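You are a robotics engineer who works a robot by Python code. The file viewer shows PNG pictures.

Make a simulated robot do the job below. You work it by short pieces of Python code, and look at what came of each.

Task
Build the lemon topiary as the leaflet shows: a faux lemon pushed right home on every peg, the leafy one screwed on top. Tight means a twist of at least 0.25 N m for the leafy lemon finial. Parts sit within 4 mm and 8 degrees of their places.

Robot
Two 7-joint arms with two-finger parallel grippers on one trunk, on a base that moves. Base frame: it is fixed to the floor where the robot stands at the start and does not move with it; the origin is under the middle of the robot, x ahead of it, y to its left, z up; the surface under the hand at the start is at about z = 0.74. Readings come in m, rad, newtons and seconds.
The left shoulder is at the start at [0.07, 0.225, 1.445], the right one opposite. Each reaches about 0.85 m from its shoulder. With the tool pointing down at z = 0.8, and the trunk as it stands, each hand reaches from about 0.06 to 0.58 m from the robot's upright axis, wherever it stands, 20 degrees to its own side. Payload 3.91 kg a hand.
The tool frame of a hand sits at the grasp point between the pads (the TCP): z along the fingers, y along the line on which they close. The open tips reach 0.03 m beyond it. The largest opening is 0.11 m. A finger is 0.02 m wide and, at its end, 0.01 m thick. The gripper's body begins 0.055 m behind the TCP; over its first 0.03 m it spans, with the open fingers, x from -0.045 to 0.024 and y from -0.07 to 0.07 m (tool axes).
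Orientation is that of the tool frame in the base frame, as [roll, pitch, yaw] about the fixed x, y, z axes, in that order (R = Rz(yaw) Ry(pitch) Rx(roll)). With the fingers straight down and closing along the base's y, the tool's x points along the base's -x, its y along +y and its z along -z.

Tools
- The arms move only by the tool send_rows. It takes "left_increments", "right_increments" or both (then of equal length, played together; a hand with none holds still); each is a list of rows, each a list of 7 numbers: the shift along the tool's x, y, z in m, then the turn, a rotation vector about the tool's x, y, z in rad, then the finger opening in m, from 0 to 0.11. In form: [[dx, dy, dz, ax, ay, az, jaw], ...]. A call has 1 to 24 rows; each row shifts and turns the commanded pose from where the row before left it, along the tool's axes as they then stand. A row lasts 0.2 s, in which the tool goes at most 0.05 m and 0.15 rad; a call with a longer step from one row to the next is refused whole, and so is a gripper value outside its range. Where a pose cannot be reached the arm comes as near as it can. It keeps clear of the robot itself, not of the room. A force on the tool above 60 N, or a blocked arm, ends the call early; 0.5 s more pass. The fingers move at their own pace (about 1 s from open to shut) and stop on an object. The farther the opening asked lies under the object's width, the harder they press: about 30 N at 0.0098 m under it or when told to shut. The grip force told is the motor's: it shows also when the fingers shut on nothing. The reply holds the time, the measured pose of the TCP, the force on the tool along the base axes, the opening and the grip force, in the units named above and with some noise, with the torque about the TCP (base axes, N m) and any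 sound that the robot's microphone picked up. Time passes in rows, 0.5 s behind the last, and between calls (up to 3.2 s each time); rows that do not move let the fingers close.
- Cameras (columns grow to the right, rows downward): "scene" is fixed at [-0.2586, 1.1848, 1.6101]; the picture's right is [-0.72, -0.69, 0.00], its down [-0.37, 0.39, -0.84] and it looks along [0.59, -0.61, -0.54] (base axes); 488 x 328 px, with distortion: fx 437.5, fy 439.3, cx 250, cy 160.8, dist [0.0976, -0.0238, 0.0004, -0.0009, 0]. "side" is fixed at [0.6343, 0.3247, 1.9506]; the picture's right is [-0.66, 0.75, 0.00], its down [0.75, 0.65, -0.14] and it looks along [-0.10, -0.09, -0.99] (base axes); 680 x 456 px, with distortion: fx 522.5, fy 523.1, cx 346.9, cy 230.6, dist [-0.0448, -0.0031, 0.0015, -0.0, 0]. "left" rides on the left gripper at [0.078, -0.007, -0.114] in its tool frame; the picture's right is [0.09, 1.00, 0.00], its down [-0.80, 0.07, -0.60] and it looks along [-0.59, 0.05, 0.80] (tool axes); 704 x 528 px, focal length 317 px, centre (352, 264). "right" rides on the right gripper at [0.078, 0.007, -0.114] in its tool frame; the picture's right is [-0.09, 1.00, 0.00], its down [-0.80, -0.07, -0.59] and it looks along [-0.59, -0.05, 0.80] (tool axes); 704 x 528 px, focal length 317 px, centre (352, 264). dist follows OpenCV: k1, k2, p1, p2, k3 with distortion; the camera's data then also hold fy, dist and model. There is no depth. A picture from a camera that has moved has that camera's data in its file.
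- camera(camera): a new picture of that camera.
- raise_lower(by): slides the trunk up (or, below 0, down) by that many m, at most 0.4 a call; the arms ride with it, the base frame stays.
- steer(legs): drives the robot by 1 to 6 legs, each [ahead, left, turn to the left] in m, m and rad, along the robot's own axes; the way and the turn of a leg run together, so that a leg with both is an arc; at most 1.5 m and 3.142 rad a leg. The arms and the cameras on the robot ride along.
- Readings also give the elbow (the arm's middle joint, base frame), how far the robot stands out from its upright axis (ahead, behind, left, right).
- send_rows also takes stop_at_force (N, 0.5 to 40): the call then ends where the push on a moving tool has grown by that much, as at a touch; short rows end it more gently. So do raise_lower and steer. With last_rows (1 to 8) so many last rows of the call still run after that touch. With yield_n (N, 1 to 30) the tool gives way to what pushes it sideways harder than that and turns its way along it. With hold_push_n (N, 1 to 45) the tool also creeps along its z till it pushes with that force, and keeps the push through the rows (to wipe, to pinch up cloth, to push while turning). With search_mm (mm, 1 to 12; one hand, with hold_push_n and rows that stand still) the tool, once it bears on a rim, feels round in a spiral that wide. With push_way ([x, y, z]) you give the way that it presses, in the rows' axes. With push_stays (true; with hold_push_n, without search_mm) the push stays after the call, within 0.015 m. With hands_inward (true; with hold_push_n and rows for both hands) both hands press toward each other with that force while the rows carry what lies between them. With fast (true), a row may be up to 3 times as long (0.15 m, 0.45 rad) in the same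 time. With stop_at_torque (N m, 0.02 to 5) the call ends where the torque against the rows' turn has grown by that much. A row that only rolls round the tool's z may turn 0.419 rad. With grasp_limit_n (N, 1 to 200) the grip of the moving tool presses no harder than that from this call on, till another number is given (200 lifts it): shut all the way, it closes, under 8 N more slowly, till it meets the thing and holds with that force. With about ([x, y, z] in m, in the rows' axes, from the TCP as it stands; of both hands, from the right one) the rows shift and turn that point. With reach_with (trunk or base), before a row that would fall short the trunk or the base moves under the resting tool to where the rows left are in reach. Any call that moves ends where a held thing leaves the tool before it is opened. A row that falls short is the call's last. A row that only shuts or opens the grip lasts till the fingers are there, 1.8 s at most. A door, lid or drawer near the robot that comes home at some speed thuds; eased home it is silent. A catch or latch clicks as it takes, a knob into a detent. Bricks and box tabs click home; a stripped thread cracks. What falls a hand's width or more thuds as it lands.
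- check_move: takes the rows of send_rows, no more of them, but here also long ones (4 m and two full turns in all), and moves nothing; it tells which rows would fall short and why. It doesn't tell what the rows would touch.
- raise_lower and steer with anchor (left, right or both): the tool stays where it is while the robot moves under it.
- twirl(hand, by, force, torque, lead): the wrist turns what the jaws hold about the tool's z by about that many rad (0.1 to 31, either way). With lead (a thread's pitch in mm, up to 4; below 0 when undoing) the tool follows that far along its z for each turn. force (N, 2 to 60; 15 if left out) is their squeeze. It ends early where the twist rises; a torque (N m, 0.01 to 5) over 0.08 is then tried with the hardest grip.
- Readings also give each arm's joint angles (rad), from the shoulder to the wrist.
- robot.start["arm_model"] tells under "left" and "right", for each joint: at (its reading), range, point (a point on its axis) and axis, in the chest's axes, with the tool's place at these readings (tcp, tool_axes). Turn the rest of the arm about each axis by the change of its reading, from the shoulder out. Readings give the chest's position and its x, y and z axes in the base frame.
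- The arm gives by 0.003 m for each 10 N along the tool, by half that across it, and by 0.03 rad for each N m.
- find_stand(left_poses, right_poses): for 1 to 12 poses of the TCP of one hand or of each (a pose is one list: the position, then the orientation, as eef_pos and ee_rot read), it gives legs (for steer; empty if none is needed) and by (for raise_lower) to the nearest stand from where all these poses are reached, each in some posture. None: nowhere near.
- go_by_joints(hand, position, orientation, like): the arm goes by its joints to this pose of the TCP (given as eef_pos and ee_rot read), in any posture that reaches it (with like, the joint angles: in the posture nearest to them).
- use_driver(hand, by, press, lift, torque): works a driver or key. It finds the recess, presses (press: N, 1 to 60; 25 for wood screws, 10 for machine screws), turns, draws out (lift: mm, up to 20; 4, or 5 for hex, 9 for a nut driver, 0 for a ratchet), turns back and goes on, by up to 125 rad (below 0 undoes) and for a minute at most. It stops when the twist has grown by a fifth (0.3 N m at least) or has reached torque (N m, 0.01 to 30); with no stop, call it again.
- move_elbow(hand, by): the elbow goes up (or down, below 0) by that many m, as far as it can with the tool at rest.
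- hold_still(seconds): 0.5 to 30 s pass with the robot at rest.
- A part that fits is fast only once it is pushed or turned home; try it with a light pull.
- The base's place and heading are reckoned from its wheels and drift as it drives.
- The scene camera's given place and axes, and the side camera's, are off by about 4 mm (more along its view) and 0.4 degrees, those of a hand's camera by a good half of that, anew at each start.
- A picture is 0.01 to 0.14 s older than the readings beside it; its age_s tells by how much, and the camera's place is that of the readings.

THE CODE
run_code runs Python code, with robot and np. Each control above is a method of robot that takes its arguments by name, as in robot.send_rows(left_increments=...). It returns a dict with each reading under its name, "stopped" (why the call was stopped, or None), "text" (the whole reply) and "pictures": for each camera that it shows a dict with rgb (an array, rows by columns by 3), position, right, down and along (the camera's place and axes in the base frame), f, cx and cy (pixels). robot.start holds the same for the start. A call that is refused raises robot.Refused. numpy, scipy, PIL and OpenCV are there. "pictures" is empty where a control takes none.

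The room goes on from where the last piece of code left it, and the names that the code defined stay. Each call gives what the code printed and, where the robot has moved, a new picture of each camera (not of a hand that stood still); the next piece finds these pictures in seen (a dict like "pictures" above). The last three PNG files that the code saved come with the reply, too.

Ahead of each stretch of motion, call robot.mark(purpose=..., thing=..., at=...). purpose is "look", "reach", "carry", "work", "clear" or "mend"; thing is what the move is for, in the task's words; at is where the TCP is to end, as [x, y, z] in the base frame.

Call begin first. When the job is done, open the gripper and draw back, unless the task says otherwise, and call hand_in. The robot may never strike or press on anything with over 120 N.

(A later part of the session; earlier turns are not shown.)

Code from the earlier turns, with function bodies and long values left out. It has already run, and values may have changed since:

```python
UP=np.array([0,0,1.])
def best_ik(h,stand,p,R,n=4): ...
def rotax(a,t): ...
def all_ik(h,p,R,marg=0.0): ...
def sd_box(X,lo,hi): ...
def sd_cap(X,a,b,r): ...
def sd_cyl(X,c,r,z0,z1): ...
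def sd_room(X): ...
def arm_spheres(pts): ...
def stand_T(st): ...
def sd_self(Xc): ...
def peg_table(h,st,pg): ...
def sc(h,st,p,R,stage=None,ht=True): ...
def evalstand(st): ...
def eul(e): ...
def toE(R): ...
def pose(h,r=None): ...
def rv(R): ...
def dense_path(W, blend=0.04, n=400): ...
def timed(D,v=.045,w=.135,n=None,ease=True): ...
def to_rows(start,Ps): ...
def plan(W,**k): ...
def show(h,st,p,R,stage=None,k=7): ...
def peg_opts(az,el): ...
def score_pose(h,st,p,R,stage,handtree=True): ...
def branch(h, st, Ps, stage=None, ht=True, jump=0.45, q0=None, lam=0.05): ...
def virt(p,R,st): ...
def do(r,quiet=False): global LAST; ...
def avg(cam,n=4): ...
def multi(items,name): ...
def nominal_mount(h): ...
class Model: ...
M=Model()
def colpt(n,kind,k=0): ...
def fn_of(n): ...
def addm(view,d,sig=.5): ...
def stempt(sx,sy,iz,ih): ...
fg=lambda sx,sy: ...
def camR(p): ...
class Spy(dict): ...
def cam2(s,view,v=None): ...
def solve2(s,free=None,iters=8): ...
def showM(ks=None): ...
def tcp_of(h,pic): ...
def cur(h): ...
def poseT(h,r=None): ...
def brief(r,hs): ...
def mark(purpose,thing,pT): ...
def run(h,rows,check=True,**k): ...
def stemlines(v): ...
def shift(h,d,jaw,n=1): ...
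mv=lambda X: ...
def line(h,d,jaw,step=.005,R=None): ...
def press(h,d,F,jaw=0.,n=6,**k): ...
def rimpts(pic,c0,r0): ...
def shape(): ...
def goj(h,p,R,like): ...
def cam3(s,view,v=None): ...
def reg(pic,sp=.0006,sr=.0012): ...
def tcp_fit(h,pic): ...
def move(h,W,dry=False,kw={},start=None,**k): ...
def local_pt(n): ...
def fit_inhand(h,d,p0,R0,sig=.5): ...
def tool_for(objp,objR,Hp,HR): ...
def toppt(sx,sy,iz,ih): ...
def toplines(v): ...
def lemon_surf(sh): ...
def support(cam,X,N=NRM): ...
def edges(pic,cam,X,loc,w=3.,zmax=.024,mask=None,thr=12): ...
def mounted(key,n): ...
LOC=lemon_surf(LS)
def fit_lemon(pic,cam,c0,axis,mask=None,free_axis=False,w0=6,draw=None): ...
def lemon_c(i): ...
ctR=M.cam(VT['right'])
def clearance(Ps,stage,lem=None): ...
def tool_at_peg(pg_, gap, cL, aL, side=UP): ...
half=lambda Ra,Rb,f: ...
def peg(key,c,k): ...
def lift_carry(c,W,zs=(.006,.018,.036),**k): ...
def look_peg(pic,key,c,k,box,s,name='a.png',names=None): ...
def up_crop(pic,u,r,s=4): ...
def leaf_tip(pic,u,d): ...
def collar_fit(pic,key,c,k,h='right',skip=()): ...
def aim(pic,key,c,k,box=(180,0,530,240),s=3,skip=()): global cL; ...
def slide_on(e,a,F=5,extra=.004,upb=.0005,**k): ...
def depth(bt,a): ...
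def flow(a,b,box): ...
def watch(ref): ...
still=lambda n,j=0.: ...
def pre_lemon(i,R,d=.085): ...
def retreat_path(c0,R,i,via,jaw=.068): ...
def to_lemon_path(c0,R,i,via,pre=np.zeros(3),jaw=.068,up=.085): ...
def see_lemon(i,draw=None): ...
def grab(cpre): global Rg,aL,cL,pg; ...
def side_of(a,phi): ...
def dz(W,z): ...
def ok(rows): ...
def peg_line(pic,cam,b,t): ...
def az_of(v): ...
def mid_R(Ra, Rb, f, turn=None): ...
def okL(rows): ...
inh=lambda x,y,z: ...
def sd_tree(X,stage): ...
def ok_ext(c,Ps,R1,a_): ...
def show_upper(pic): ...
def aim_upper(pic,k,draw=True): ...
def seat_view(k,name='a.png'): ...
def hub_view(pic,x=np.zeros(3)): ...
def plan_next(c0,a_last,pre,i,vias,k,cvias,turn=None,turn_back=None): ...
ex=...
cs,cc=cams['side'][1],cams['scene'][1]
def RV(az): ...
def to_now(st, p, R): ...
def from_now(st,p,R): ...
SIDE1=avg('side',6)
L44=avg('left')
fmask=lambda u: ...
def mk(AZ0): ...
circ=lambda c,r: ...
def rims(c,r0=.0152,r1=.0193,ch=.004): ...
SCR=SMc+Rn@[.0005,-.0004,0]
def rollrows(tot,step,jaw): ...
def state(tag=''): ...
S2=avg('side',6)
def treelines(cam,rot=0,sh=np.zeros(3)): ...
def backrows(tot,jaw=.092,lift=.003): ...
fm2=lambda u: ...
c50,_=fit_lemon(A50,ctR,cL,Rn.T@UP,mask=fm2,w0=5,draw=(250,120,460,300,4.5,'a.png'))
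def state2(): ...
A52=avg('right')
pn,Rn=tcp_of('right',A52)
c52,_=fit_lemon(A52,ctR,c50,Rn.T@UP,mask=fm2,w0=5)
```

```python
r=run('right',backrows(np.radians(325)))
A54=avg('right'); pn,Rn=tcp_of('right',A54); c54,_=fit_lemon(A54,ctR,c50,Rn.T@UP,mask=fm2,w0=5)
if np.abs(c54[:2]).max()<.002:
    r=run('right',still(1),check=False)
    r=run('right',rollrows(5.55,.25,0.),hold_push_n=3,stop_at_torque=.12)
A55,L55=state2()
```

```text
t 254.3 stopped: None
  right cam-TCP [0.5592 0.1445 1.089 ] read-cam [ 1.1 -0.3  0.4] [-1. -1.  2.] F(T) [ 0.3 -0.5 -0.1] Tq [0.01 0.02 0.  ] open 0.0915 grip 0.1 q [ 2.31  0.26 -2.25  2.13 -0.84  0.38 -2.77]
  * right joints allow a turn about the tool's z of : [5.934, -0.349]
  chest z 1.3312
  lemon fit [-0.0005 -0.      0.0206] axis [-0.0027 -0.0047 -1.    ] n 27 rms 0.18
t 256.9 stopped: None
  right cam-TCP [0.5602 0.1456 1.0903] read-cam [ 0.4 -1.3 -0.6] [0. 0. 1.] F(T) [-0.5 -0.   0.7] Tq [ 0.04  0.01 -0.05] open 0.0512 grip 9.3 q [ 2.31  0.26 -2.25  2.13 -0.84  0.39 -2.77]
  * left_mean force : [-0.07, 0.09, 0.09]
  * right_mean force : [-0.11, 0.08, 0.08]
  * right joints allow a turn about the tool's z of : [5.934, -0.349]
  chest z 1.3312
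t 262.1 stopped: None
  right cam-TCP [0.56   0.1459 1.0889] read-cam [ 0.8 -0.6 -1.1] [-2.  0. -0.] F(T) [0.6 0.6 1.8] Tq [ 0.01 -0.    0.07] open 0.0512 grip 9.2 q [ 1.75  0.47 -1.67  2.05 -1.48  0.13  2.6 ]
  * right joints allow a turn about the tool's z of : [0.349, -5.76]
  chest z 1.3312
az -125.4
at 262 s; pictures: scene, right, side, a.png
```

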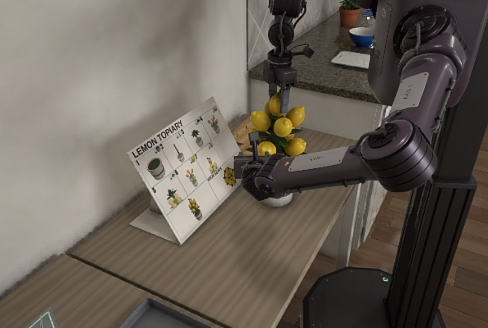

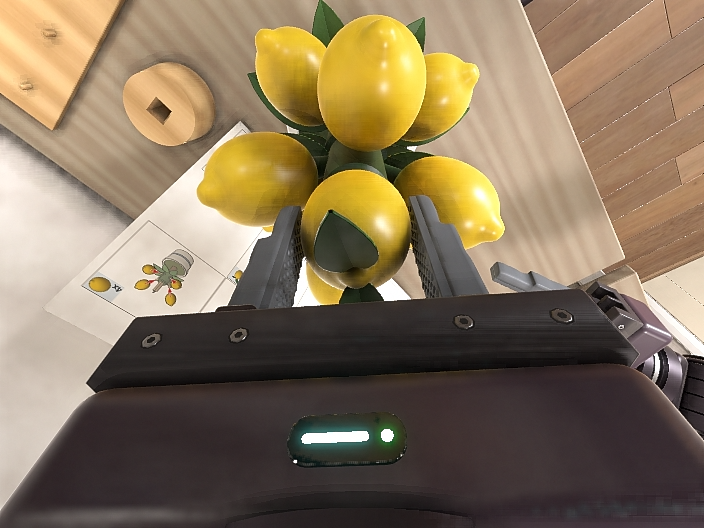

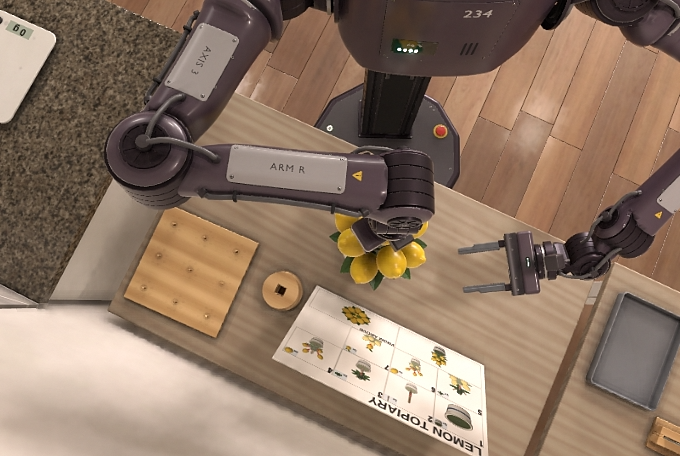

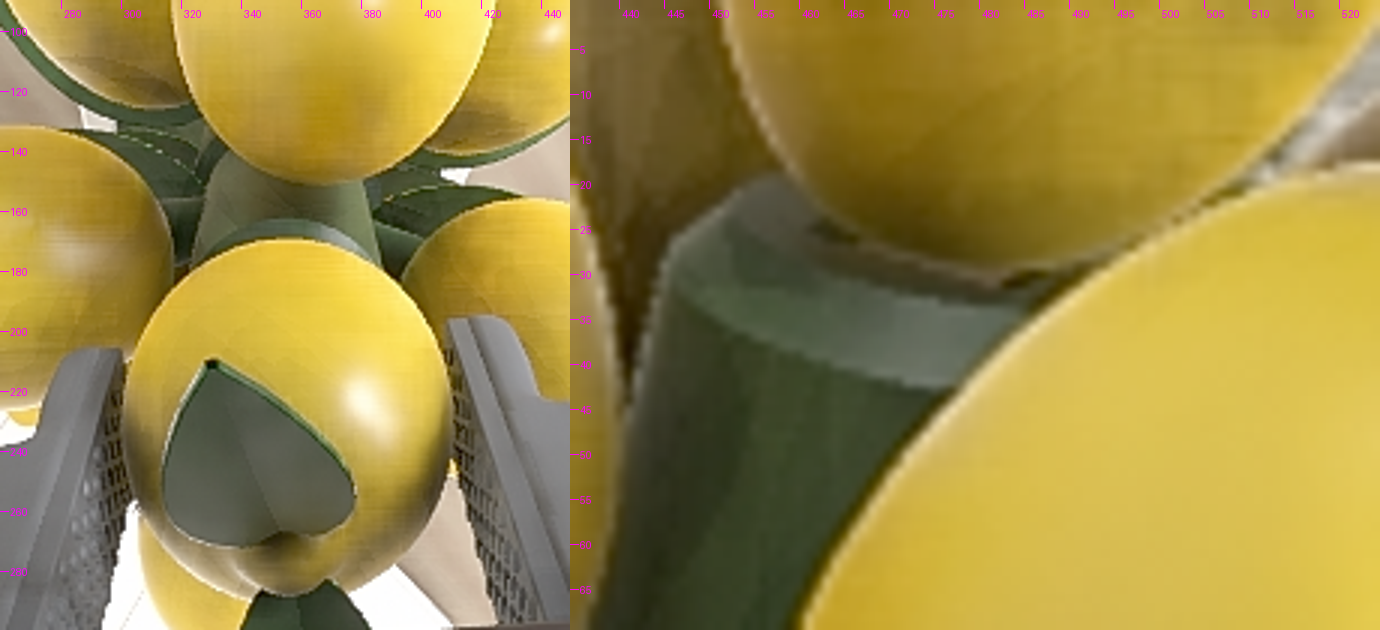

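```python
r=run('right',backrows(np.radians(213)))
A56=avg('right'); pn,Rn=tcp_of('right',A56); c56,_=fit_lemon(A56,ctR,c50,Rn.T@UP,mask=fm2,w0=5)
if np.abs(c56[:2]).max()<.002:
    r=run('right',still(1),check=False)
    r=run('right',rollrows(np.radians(213),.2,0.),hold_push_n=3,stop_at_torque=.12)
A57,L57=state2()
```

```text
t 265.5 stopped: None
  right cam-TCP [0.5586 0.1431 1.0889] read-cam [ 0.3  1.7 -0.9] [1. 1. 1.] F(T) [-0.4 -0.8 -0.6] Tq [-0.02  0.03  0.  ] open 0.0912 grip 0.0 q [ 2.18  0.34 -2.12  2.11 -1.01  0.33 -0.99]
  * right joints allow a turn about the tool's z of : [4.014, -2.094]
  chest z 1.3317
  lemon fit [-0.0001  0.0009  0.0207] axis [-0.0078  0.0009 -1.    ] n 27 rms 0.26
t 268.1 stopped: None
  right cam-TCP [0.5594 0.1448 1.0879] read-cam [ 0.8 -1.1 -0.5] [-0.  1.  3.] F(T) [ 0.4 -0.  -0.4] Tq [ 0.06  0.05 -0.01] open 0.0517 grip 10.2 q [ 2.18  0.34 -2.12  2.11 -1.    0.33 -0.99]
  * left_mean force : [-0.16, 0.04, -0.02]
  * right_mean force : [-0.18, 0.09, 0.0]
  * right joints allow a turn about the tool's z of : [4.014, -2.094]
  chest z 1.3317
t 272.5 stopped: None
  right cam-TCP [0.5586 0.1446 1.0878] read-cam [ 2.1  0.4 -0.7] [1. 1. 0.] F(T) [1.  0.3 1.7] Tq [0.04 0.01 0.04] open 0.0517 grip 9.9 q [ 1.79  0.46 -1.73  2.06 -1.43  0.15  2.61]
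  * right joints allow a turn about the tool's z of : [0.349, -5.76]
  chest z 1.3317
az -125.4
at 272 s; pictures: scene, side, a.png
```

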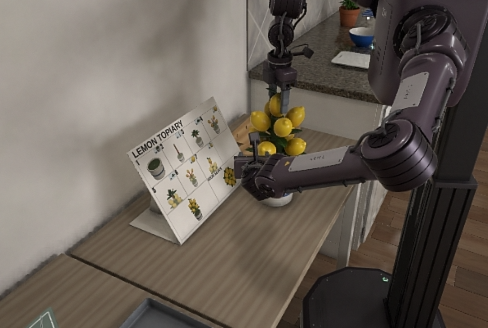

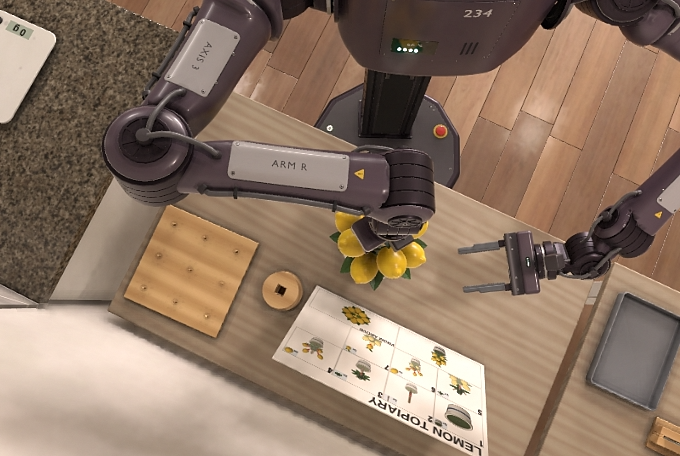

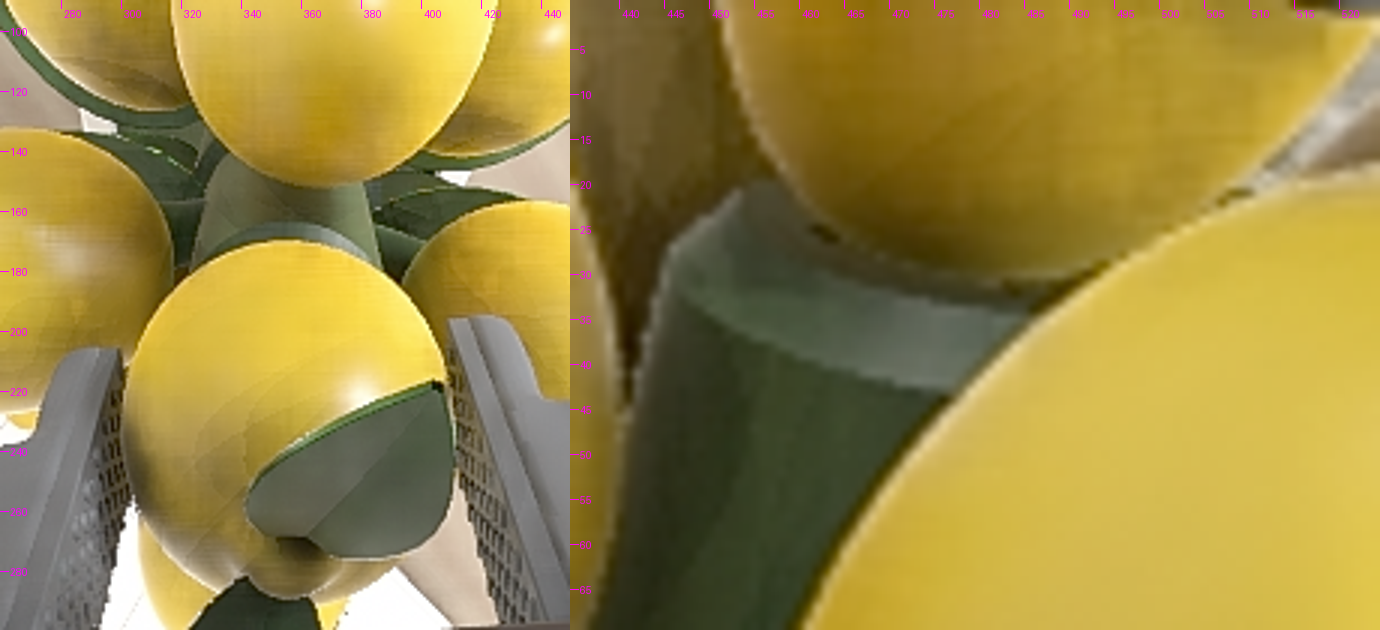

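```python
r=run('right',backrows(np.radians(322)))
A58=avg('right'); pn,Rn=tcp_of('right',A58); c58,_=fit_lemon(A58,ctR,c50,Rn.T@UP,mask=fm2,w0=5)
if np.abs(c58[:2]).max()<.002:
    r=run('right',still(1),check=False)
    r=run('right',rollrows(5.7,.25,0.),hold_push_n=3,stop_at_torque=.12)
A59,L59=state2()
```

```text
t 276.8 stopped: None
  right cam-TCP [0.5592 0.1455 1.0875] read-cam [ 1.2 -0.5  0. ] [-2. -0.  1.] F(T) [1.  0.4 0.5] Tq [0.   0.04 0.01] open 0.0917 grip 0.1 q [ 2.37  0.21 -2.31  2.14 -0.75  0.4  -2.8 ]
  * right joints allow a turn about the tool's z of : [5.934, -0.349]
  chest z 1.3309
  lemon fit [-0.0007 -0.0003  0.0199] axis [-0.0041 -0.0068 -1.    ] n 30 rms 0.15
t 279.3 stopped: None
  right cam-TCP [0.5593 0.1456 1.0877] read-cam [ 1.1 -0.8 -0.3] [ 2.  2. -1.] F(T) [ 0.6 -0.1  0. ] Tq [ 0.03 -0.02 -0.03] open 0.0515 grip 10.2 q [ 2.37  0.22 -2.31  2.14 -0.75  0.4  -2.8 ]
  * left_mean force : [-0.21, 0.15, -0.08]
  * right_mean force : [-0.1, 0.02, 0.07]
  * right joints allow a turn about the tool's z of : [5.934, -0.349]
  chest z 1.3309
t 280.8 stopped: stopped in row 4 (right hand): the torque grew by the amount asked; the commanded pose is now the measured one
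  right cam-TCP [0.5592 0.1453 1.0881] read-cam [ 1.1 -0.1 -0.8] [-0. -0.  1.] F(T) [-0.2  0.1  0.3] Tq [ 0.02 -0.01 -0.03] open 0.0514 grip 10.0 q [ 2.3   0.26 -2.25  2.13 -0.84  0.38 -2.32]
  * right joints allow a turn about the tool's z of : [5.411, -0.698]
  * stopped in row 4 (right hand) : the torque grew by the amount asked; the commanded pose is now the measured one
  chest z 1.3308
az 166.9
at 281 s; pictures: scene, right, side, a.png
```

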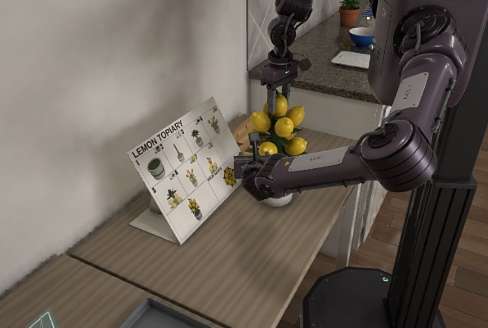

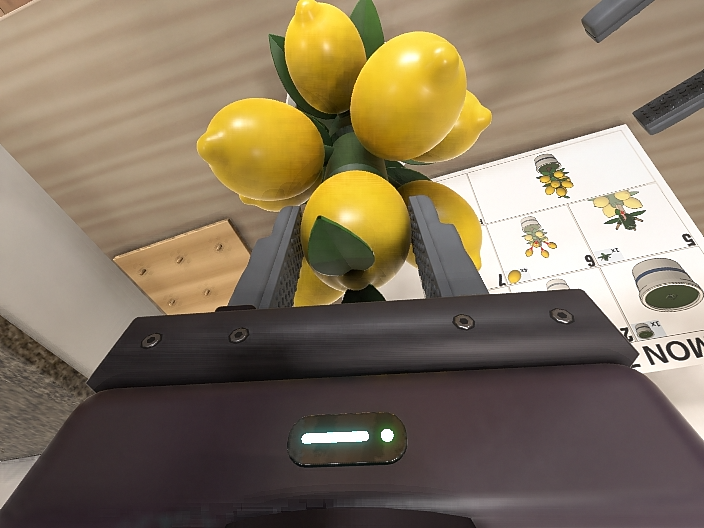

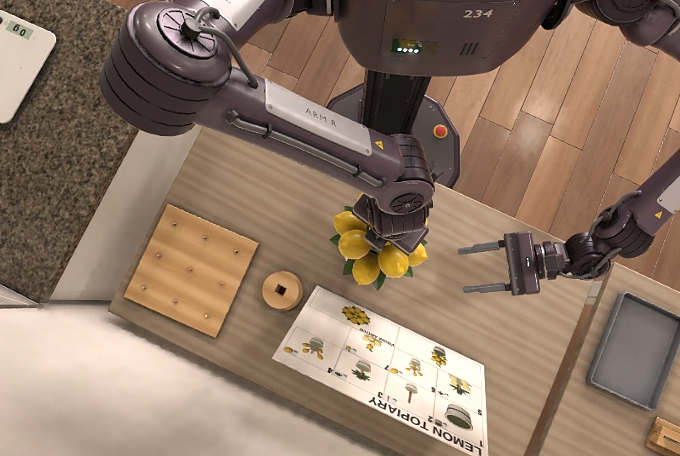

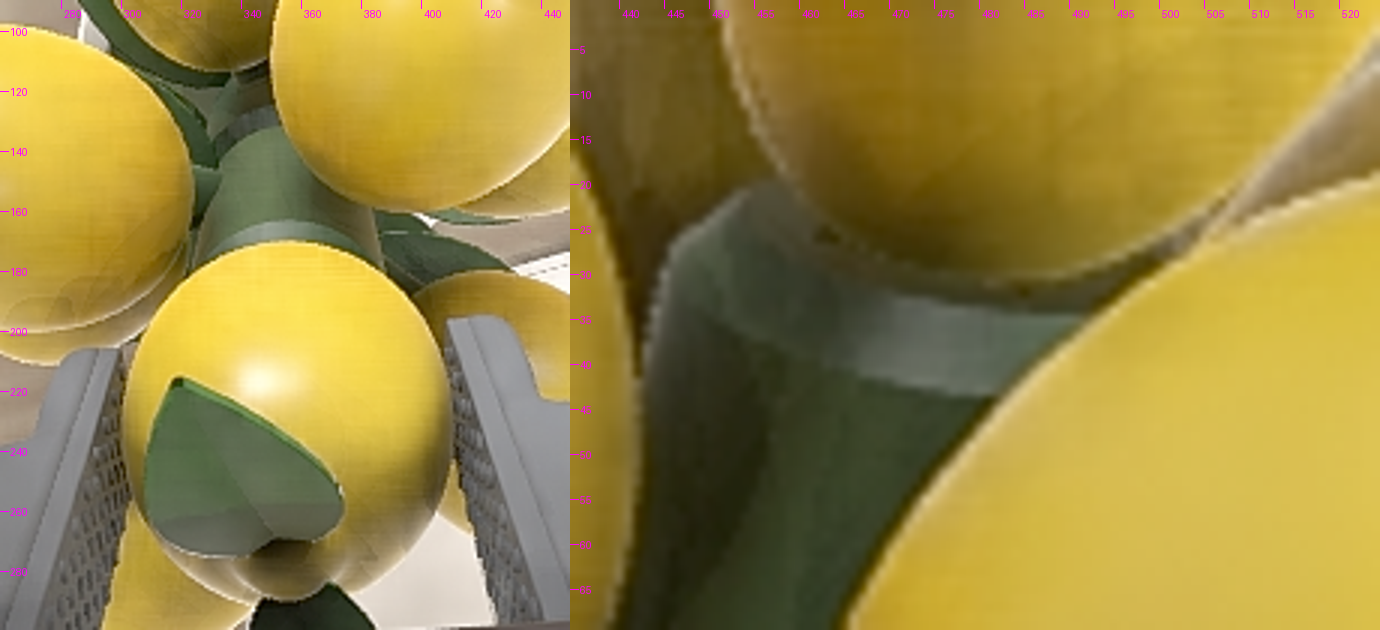

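```python
r=run('right',still(1),check=False,grasp_limit_n=28)
r=run('right',[[0,0,0,0,0,.028,0.]]*16,hold_push_n=6,stop_at_torque=.35); print(r['text'])
A60,L60=state2(); S3=avg('side',6)
multi([(S2,320,190,440,300,6,dict(lines=treelines(cs))),(S3,320,190,440,300,6,dict(lines=treelines(cs)))],'b.png')
```

```text
t 281.5 stopped: None
  right cam-TCP [0.5587 0.1452 1.0882] read-cam [-0.2 -0.5 -0.6] [1. 0. 1.] F(T) [ 1.3  0.8 -0.2] Tq [ 0.06 -0.02 -0.01] open 0.0511 grip 29.1 q [ 2.3   0.26 -2.25  2.13 -0.84  0.38 -2.31]
  * left_mean force : [0.08, 0.25, 0.3]
  * right_mean force : [0.12, 0.73, 0.08]
  * right joints allow a turn about the tool's z of : [5.411, -0.698]
  chest z 1.3309
t 288.0 stopped: stopped in row 14 (right hand): the torque grew by the amount asked; the commanded pose is now the measured one
  right cam-TCP [0.5595 0.1462 1.0882] read-cam [-0.6 -1.2 -1.8] [-1.  0.  1.] F(T) [0.7 0.5 0.9] Tq [0.02 0.   0.  ] open 0.0511 grip 29.0 q [ 2.26  0.28 -2.21  2.12 -0.9   0.37 -2.  ]
  * right joints allow a turn about the tool's z of : [5.061, -1.047]
  * stopped in row 14 (right hand) : the torque grew by the amount asked; the commanded pose is now the measured one
  chest z 1.3309
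clock: 288.0
left_eef_pos: [0.4236, 0.4742, 0.9954]
left_ee_rot: [-3.108, -1.304, -0.779]
left_wrist_force: [-0.3, -0.4, -0.3]
left_wrist_torque: [-0.02, 0.01, -0.01]
left_opening: 0.0594
left_finger_force: 0.1
left_joint angles: [0.883, 1.164, -1.548, 1.787, -0.183, 0.674, -2.368]
left_elbow: [-0.0121, 0.5953, 1.2467]
right_eef_pos: [0.4921, 0.3021, 1.0864]
right_ee_rot: [-3.134, 0.008, 2.876]
right_wrist_force: [0.5, 0.7, 0.9]
right_wrist_torque: [0.02, 0.01, 0.0]
right_opening: 0.0511
right_finger_force: 29.0
right_joint angles: [2.264, 0.283, -2.208, 2.119, -0.897, 0.367, -2.0]
right_elbow: [0.5877, 0.072, 1.5098]
right joints allow a turn about the tool's z of: [5.061, -1.047]
trunk travel left (down, up): [-0.826, 0.114]
robot x, y, heading: [0.1667, 0.1029, 0.701]
stands out: [0.483, 0.265, 0.562, 0.363]
chest position: [0.1702, 0.1078, 1.3309]
chest axes: [[0.7636, 0.6457, -0.0035], [-0.6457, 0.7636, -0.0012], [0.0019, 0.0032, 1.0]]
stopped in row 14 (right hand): the torque grew by the amount asked; the commanded pose is now the measured one
az 147.7
at 288 s; pictures: scene, right, side, a.png, b.png
```

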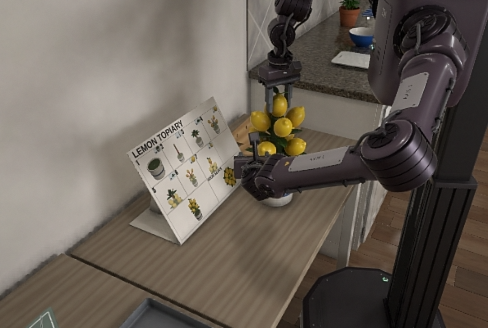

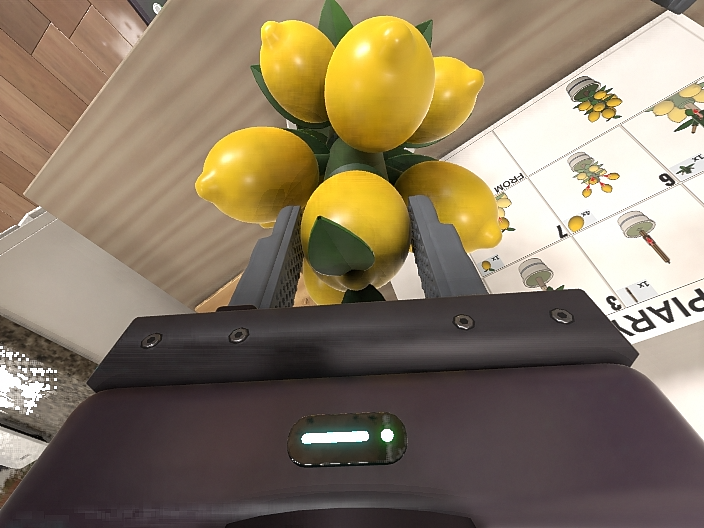

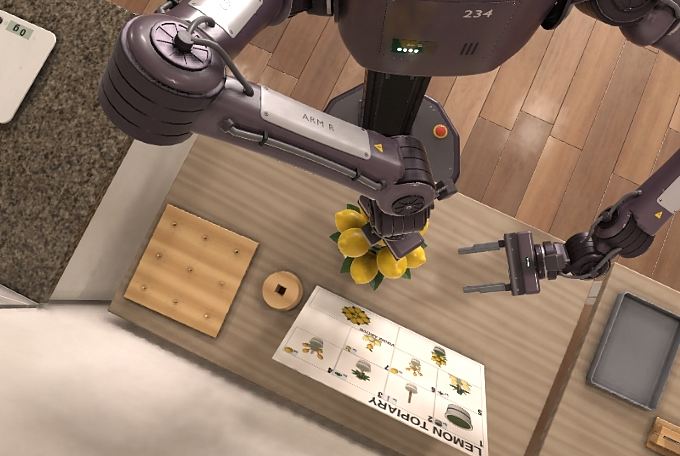

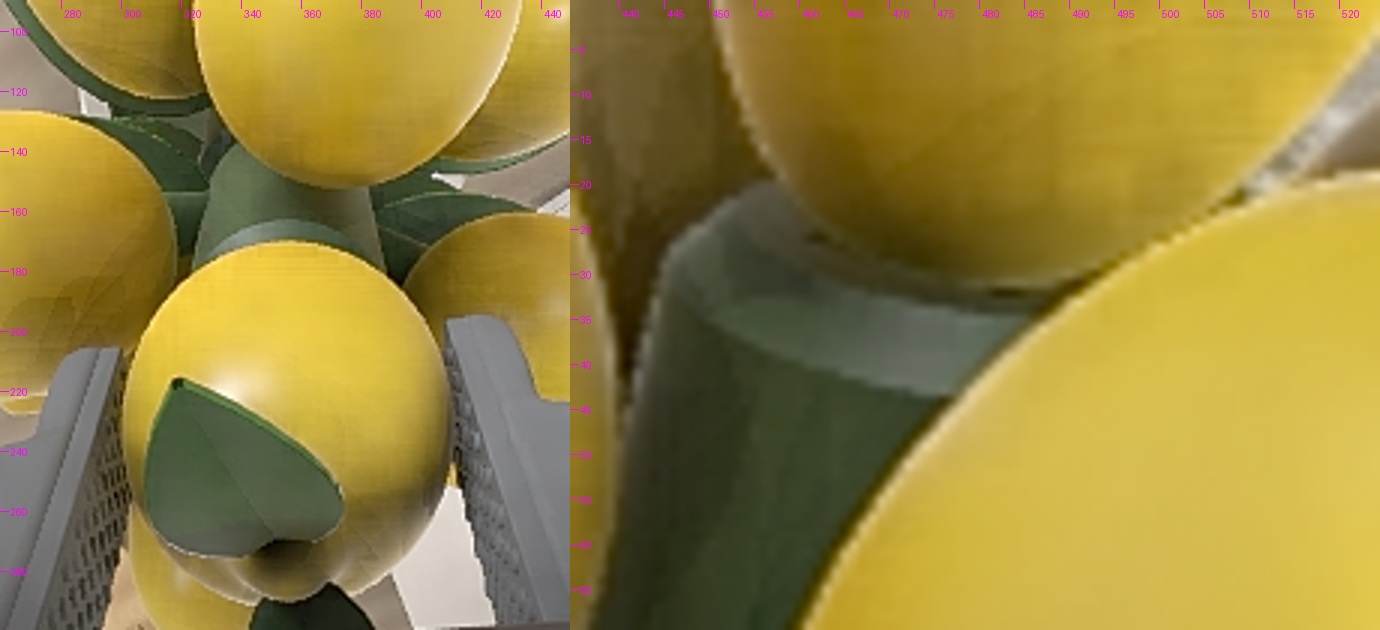

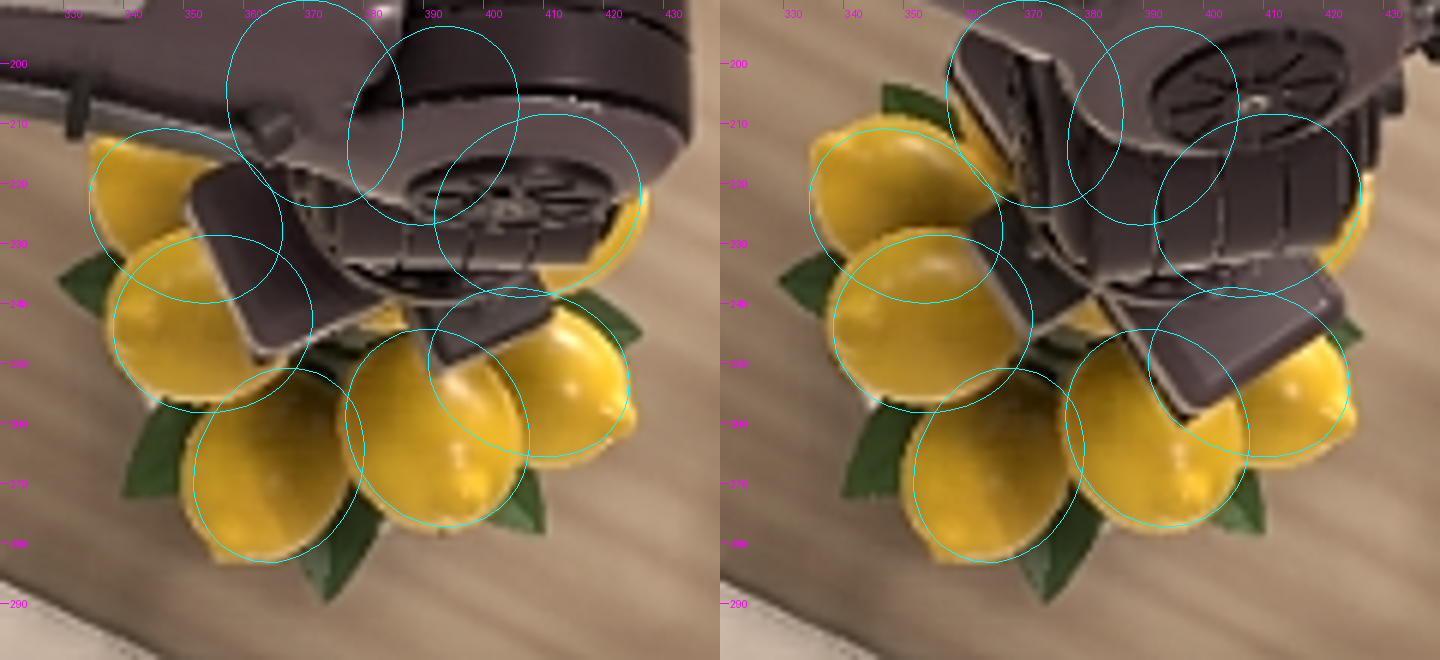

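```python
r=run('right',[[0,0,0,0,0,.014,0.]]*3+still(1),check=False,stop_at_torque=.45)
rr=robot.camera(camera='right'); print([k for k in rr])
if 'right_wrist_torque' in rr:
    T=[robot.camera(camera='right')['right_wrist_torque'] for _ in range(12)]; print(np.mean(T,0),np.std(T,0))
print(round(az_of(cur('right')[1][:,0]),1))
```

```text
t 289.2 stopped: None
  right cam-TCP [0.5587 0.1449 1.089 ] read-cam [ 0.3 -0.2 -2.7] [-0.  0.  0.] F(T) [ 1.8 -0.4  1.8] Tq [ 0.02 -0.01  0.3 ] open 0.0511 grip 28.8 q [ 2.26  0.29 -2.2   2.12 -0.9   0.36 -1.97]
  * right joints allow a turn about the tool's z of : [5.061, -1.222]
  chest z 1.3309
['stopped', 'text', 'taken', 'pictures']
145.9
at 289 s; pictures: scene, side
```

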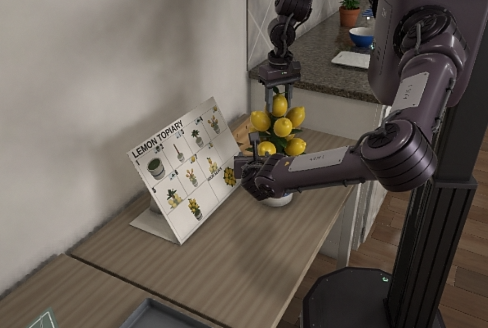

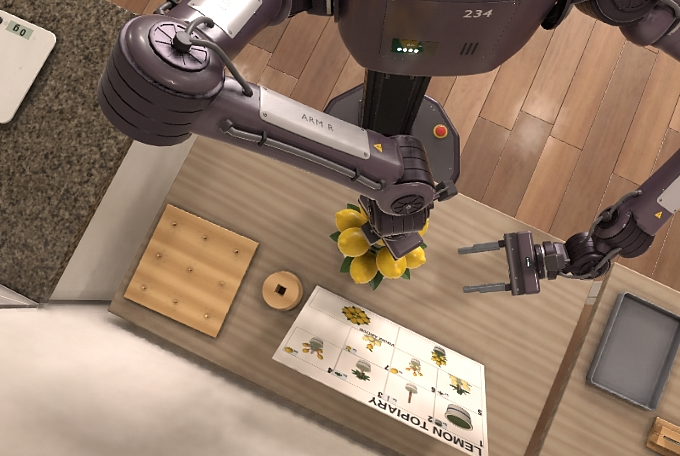

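```python
import cv2
A61=avg('right',6); L61=avg('left',6); S4=avg('side',8)
def g(P): return P['rgb'].astype(np.float32)
def shift_at(Pa,Pb,x,y,h=7,s=8):
    a=g(Pa)[y-h:y+h+1,x-h:x+h+1]; b=g(Pb)[y-h-s:y+h+s+1,x-h-s:x+h+s+1]
    k=6; a=cv2.resize(a,None,fx=k,fy=k,interpolation=cv2.INTER_CUBIC); b=cv2.resize(b,None,fx=k,fy=k,interpolation=cv2.INTER_CUBIC)
    m=cv2.matchTemplate(b,a,cv2.TM_CCOEFF_NORMED); j,i=np.unravel_index(m.argmax(),m.shape); return np.round([i/k-s,j/k-s],1),round(float(m.max()),2)
for nm,Pa in(('before screwing',SIDE1),('after turn 1',S2),('after tighten',S3)):
    print(nm,[shift_at(Pa,S4,x,y,h=5,s=5) for x,y in[(375,286),(331,238),(343,271),(409,275)]])
print('right cam, tree vs hand',[shift_at(A60,A61,x,y) for x,y in[(200,185),(267,28),(482,78)]],'finial leaf',shift_at(A60,A61,319,219),'room',shift_at(A60,A61,590,100))
print('left cam',[shift_at(L60,L61,x,y) for x,y in[(505,243),(345,213),(560,165)]])
multi([(L44,330,200,500,310,4,dict(grid=20)),(L61,330,200,500,310,4,dict(grid=20))],'a.png')
```

```text
before screwing [(array([-2.7, -0.7]), 0.97), (array([ 0.2, -2.8]), 0.97), (array([-1.8, -2.3]), 0.98), (array([-2.3,  1.3]), 0.96)]
after turn 1 [(array([-0.7,  0.2]), 0.99), (array([ 0.2, -0.5]), 0.99), (array([-0.3, -0.7]), 0.99), (array([-0.7,  0.3]), 0.98)]
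after tighten [(array([-0.5, -0.2]), 0.98), (array([ 0. , -0.5]), 0.99), (array([-0.3, -0.5]), 0.98), (array([-0.7,  0.2]), 0.98)]
right cam, tree vs hand [(array([0.3, 2.8]), 0.97), (array([-2.3,  2.2]), 0.96), (array([-1. , -2.8]), 0.99)] finial leaf (array([0., 0.]), 1.0) room (array([ 2.8, -8. ]), 0.87)
left cam [(array([-0.8,  0.2]), 0.99), (array([ 0. , -0.3]), 0.96), (array([-0.2,  0.5]), 0.99)]
at 289 s; pictures: a.png
```

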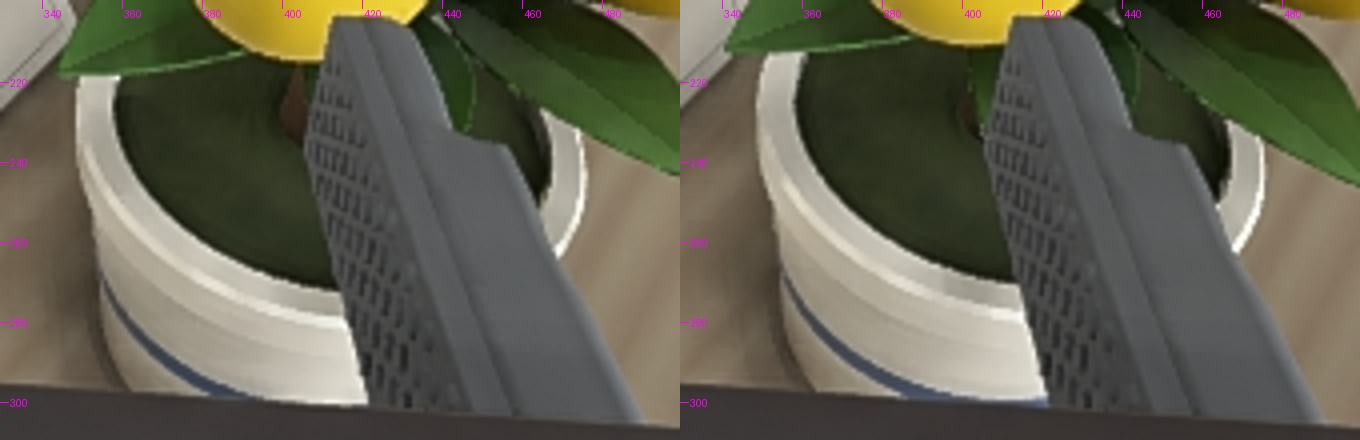

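```python
r=run('right',[[0,0,0,0,0,.0225,0.]]*4+still(1),check=False,stop_at_torque=.2)
A62=avg('right',6); S5=avg('side',8)
print('tree in room',[shift_at(S4,S5,x,y,h=5,s=5) for x,y in[(375,286),(331,238),(343,271),(409,275)]])
print('tree vs hand',[shift_at(A61,A62,x,y,s=20) for x,y in[(200,188),(481,75)]],'finial leaf',shift_at(A61,A62,319,219))
```

```text
t 291.1 stopped: None
  right cam-TCP [0.5587 0.1451 1.0876] read-cam [ 0.6 -1.3  1.1] [-3.  0.  3.] F(T) [1.6 0.5 1.9] Tq [ 0.06 -0.09  0.4 ] open 0.0511 grip 28.7 q [ 2.25  0.29 -2.19  2.12 -0.92  0.36 -1.89]
  * right joints allow a turn about the tool's z of : [4.887, -1.222]
  chest z 1.3309
tree in room [(array([-0.2,  0. ]), 0.99), (array([ 0. , -0.2]), 0.99), (array([-0.2, -0.2]), 0.99), (array([0. , 0.2]), 0.99)]
tree vs hand [(array([ 2. , 11.3]), 0.97), (array([ -5. , -11.3]), 0.98)] finial leaf (array([0. , 0.2]), 0.99)
at 291 s; pictures: scene, right, side
```

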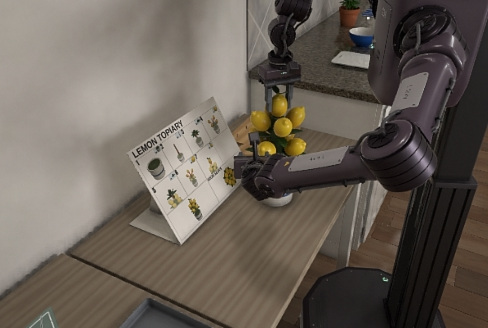

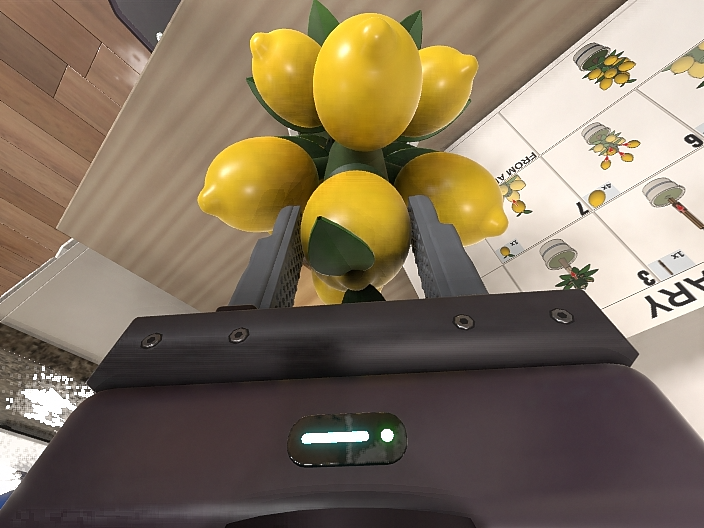

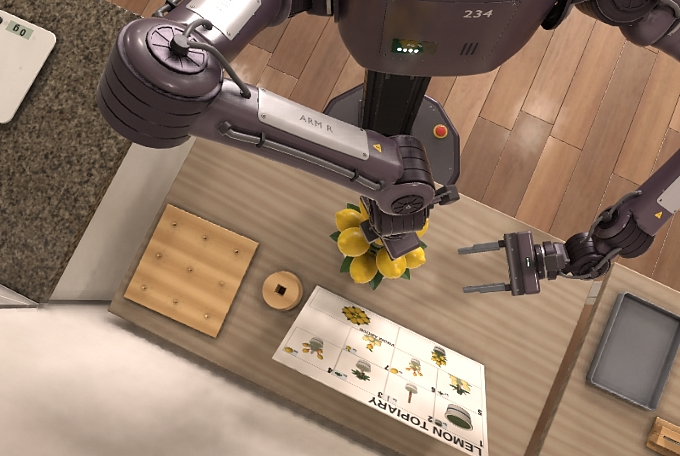

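```python
c=cur('right'); R2=c[1]@ex([0,0,-.055])
mark('clear','leafy lemon finial',[.53,-.06,1.20])
do(robot.send_rows(right_increments=[[0,0,0,0,0,-.03,0.],[0,0,0,0,0,-.025,0.],[0,0,0,0,0,0,0.],[0,0,0,0,0,0,.072]],grasp_limit_n=28),True)
c=cur('right')
W=[(c[0],c[1],.072),(c[0]+UP*.115,c[1],.072,.02),(np.array([.53,-.06,1.21]),RV(120),.072)]
rows,Ps=plan(W,v=.04); print(len(rows),clearance(Ps,2))
for p,R,j in Ps: print(np.round(p,3))
cl_=cur('left'); Pl=timed(dense_path([(cl_[0],cl_[1],.06),(cl_[0]+[-.04,.08,.08],cl_[1],.06)]),n=len(rows)); rowsL=to_rows(cl_,Pl)
ck=robot.check_move(right_increments=rows,left_increments=rowsL)['text']; print(ck)
if ck.startswith('every'):
    r=do(robot.send_rows(right_increments=rows,left_increments=rowsL),True); brief(r,['right','left'])
```

```text
10 [ 21  52  88 115 117 122 133 152 170 180]
[0.559 0.145 1.104]
[0.559 0.145 1.138]
[0.559 0.145 1.175]
[0.557 0.128 1.203]
[0.552 0.092 1.204]
[0.546 0.055 1.206]
[0.541 0.019 1.207]
[ 0.536 -0.018  1.208]
[ 0.532 -0.046  1.209]
[ 0.53 -0.06  1.21]
right hand would fall short: row 8, 9, 10 (row 8: joint 4, 5 at its end (1 is at the shoulder); short by 0.006 m and 0.017 rad; the last pose is in reach with the trunk moved by -0.1 m; with reach_with the robot looks for a place from which the rows are in reach)
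at 293 s; pictures: scene, right, side
```

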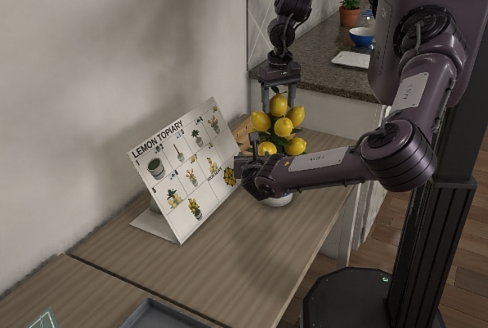

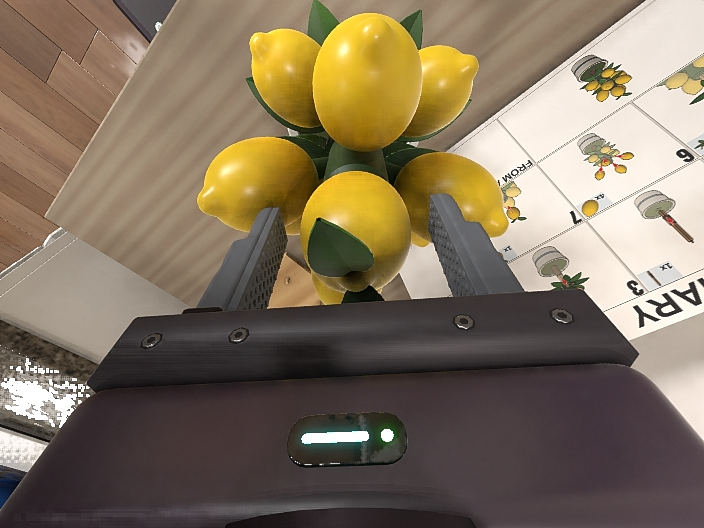

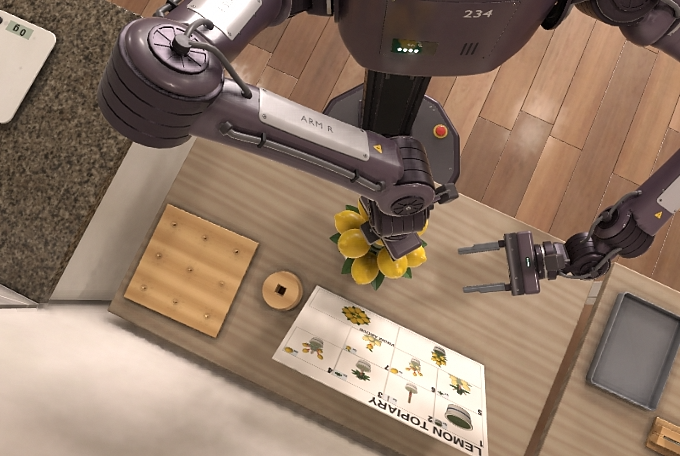

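```python
pend=np.array([.64,-.07,1.18])
W=[(c[0],c[1],.072),(c[0]+UP*.11,c[1],.072,.02),(pend,RV(112),.072)]
rows,Ps=plan(W,v=.04); print(len(rows),clearance(Ps,2))
Pl=timed(dense_path([(cl_[0],cl_[1],.06),(cl_[0]+[-.04,.08,.08],cl_[1],.06)]),n=len(rows)); rowsL=to_rows(cl_,Pl)
ck=robot.check_move(right_increments=rows,left_increments=rowsL)['text']; print(ck)
if ck.startswith('every'):
    mark('clear','leafy lemon finial',pend)
    r=do(robot.send_rows(right_increments=rows,left_increments=rowsL),True); brief(r,['right','left'])
    S6=avg('side',8); L63=avg('left',6); cl63=M.cam(('left',L63,None))
    ctf=lambda cam:(lambda ct:np.r_[ct,ct[:1]])(support(cam,LOC+np.r_[SCR[:2],1.066])[1])
    multi([(S6,320,175,440,300,6,dict(lines=treelines(cs)+[ctf(cs)])),(L63,300,0,560,290,2.6,dict(grid=20))],'a.png')
    print('vs before screwing',[shift_at(SIDE1,S6,x,y,h=5,s=5) for x,y in[(376,287),(331,239),(343,272),(410,275),(346,207),(425,242)]])
```

```text
10 [ 22  55  93 109 104 105 119 142 165 177]
every row is in reach
t 295.6 stopped: None
  right cam-TCP [ 0.641  -0.0702  1.1798] read-cam [-0.9  0.7  0.9] [-1.  1. -1.] F(T) [ 1.1 -0.4  0.6] Tq [-0.    0.02  0.03] open 0.072 grip 0.1 q [ 2.7   1.08 -2.44  2.25 -1.44  0.46 -2.14]
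  left cam-TCP [0.5041 0.4082 1.0743] read-cam [-0.1 -0.6  2.5] [3. 1. 0.] F(T) [ 0.6 -0.1  0. ] Tq [ 0.03 -0.04  0.  ] open 0.0594 grip 0.0 q [ 0.98  1.45 -1.47  1.88 -0.3   0.87 -2.31]
  * left joints allow a turn about the tool's z of : [0.698, -5.411]
  * right joints allow a turn about the tool's z of : [5.061, -0.873]
  chest z 1.3325
vs before screwing [(array([-1.,  0.]), 0.99), (array([ 0. , -0.8]), 0.99), (array([-0.7, -0.8]), 0.99), (array([-0.7,  0.5]), 0.98), (array([ 0.5, -0.7]), 0.96), (array([-0.2,  0.8]), 0.99)]
at 296 s; pictures: scene, right, left, side, a.png
```

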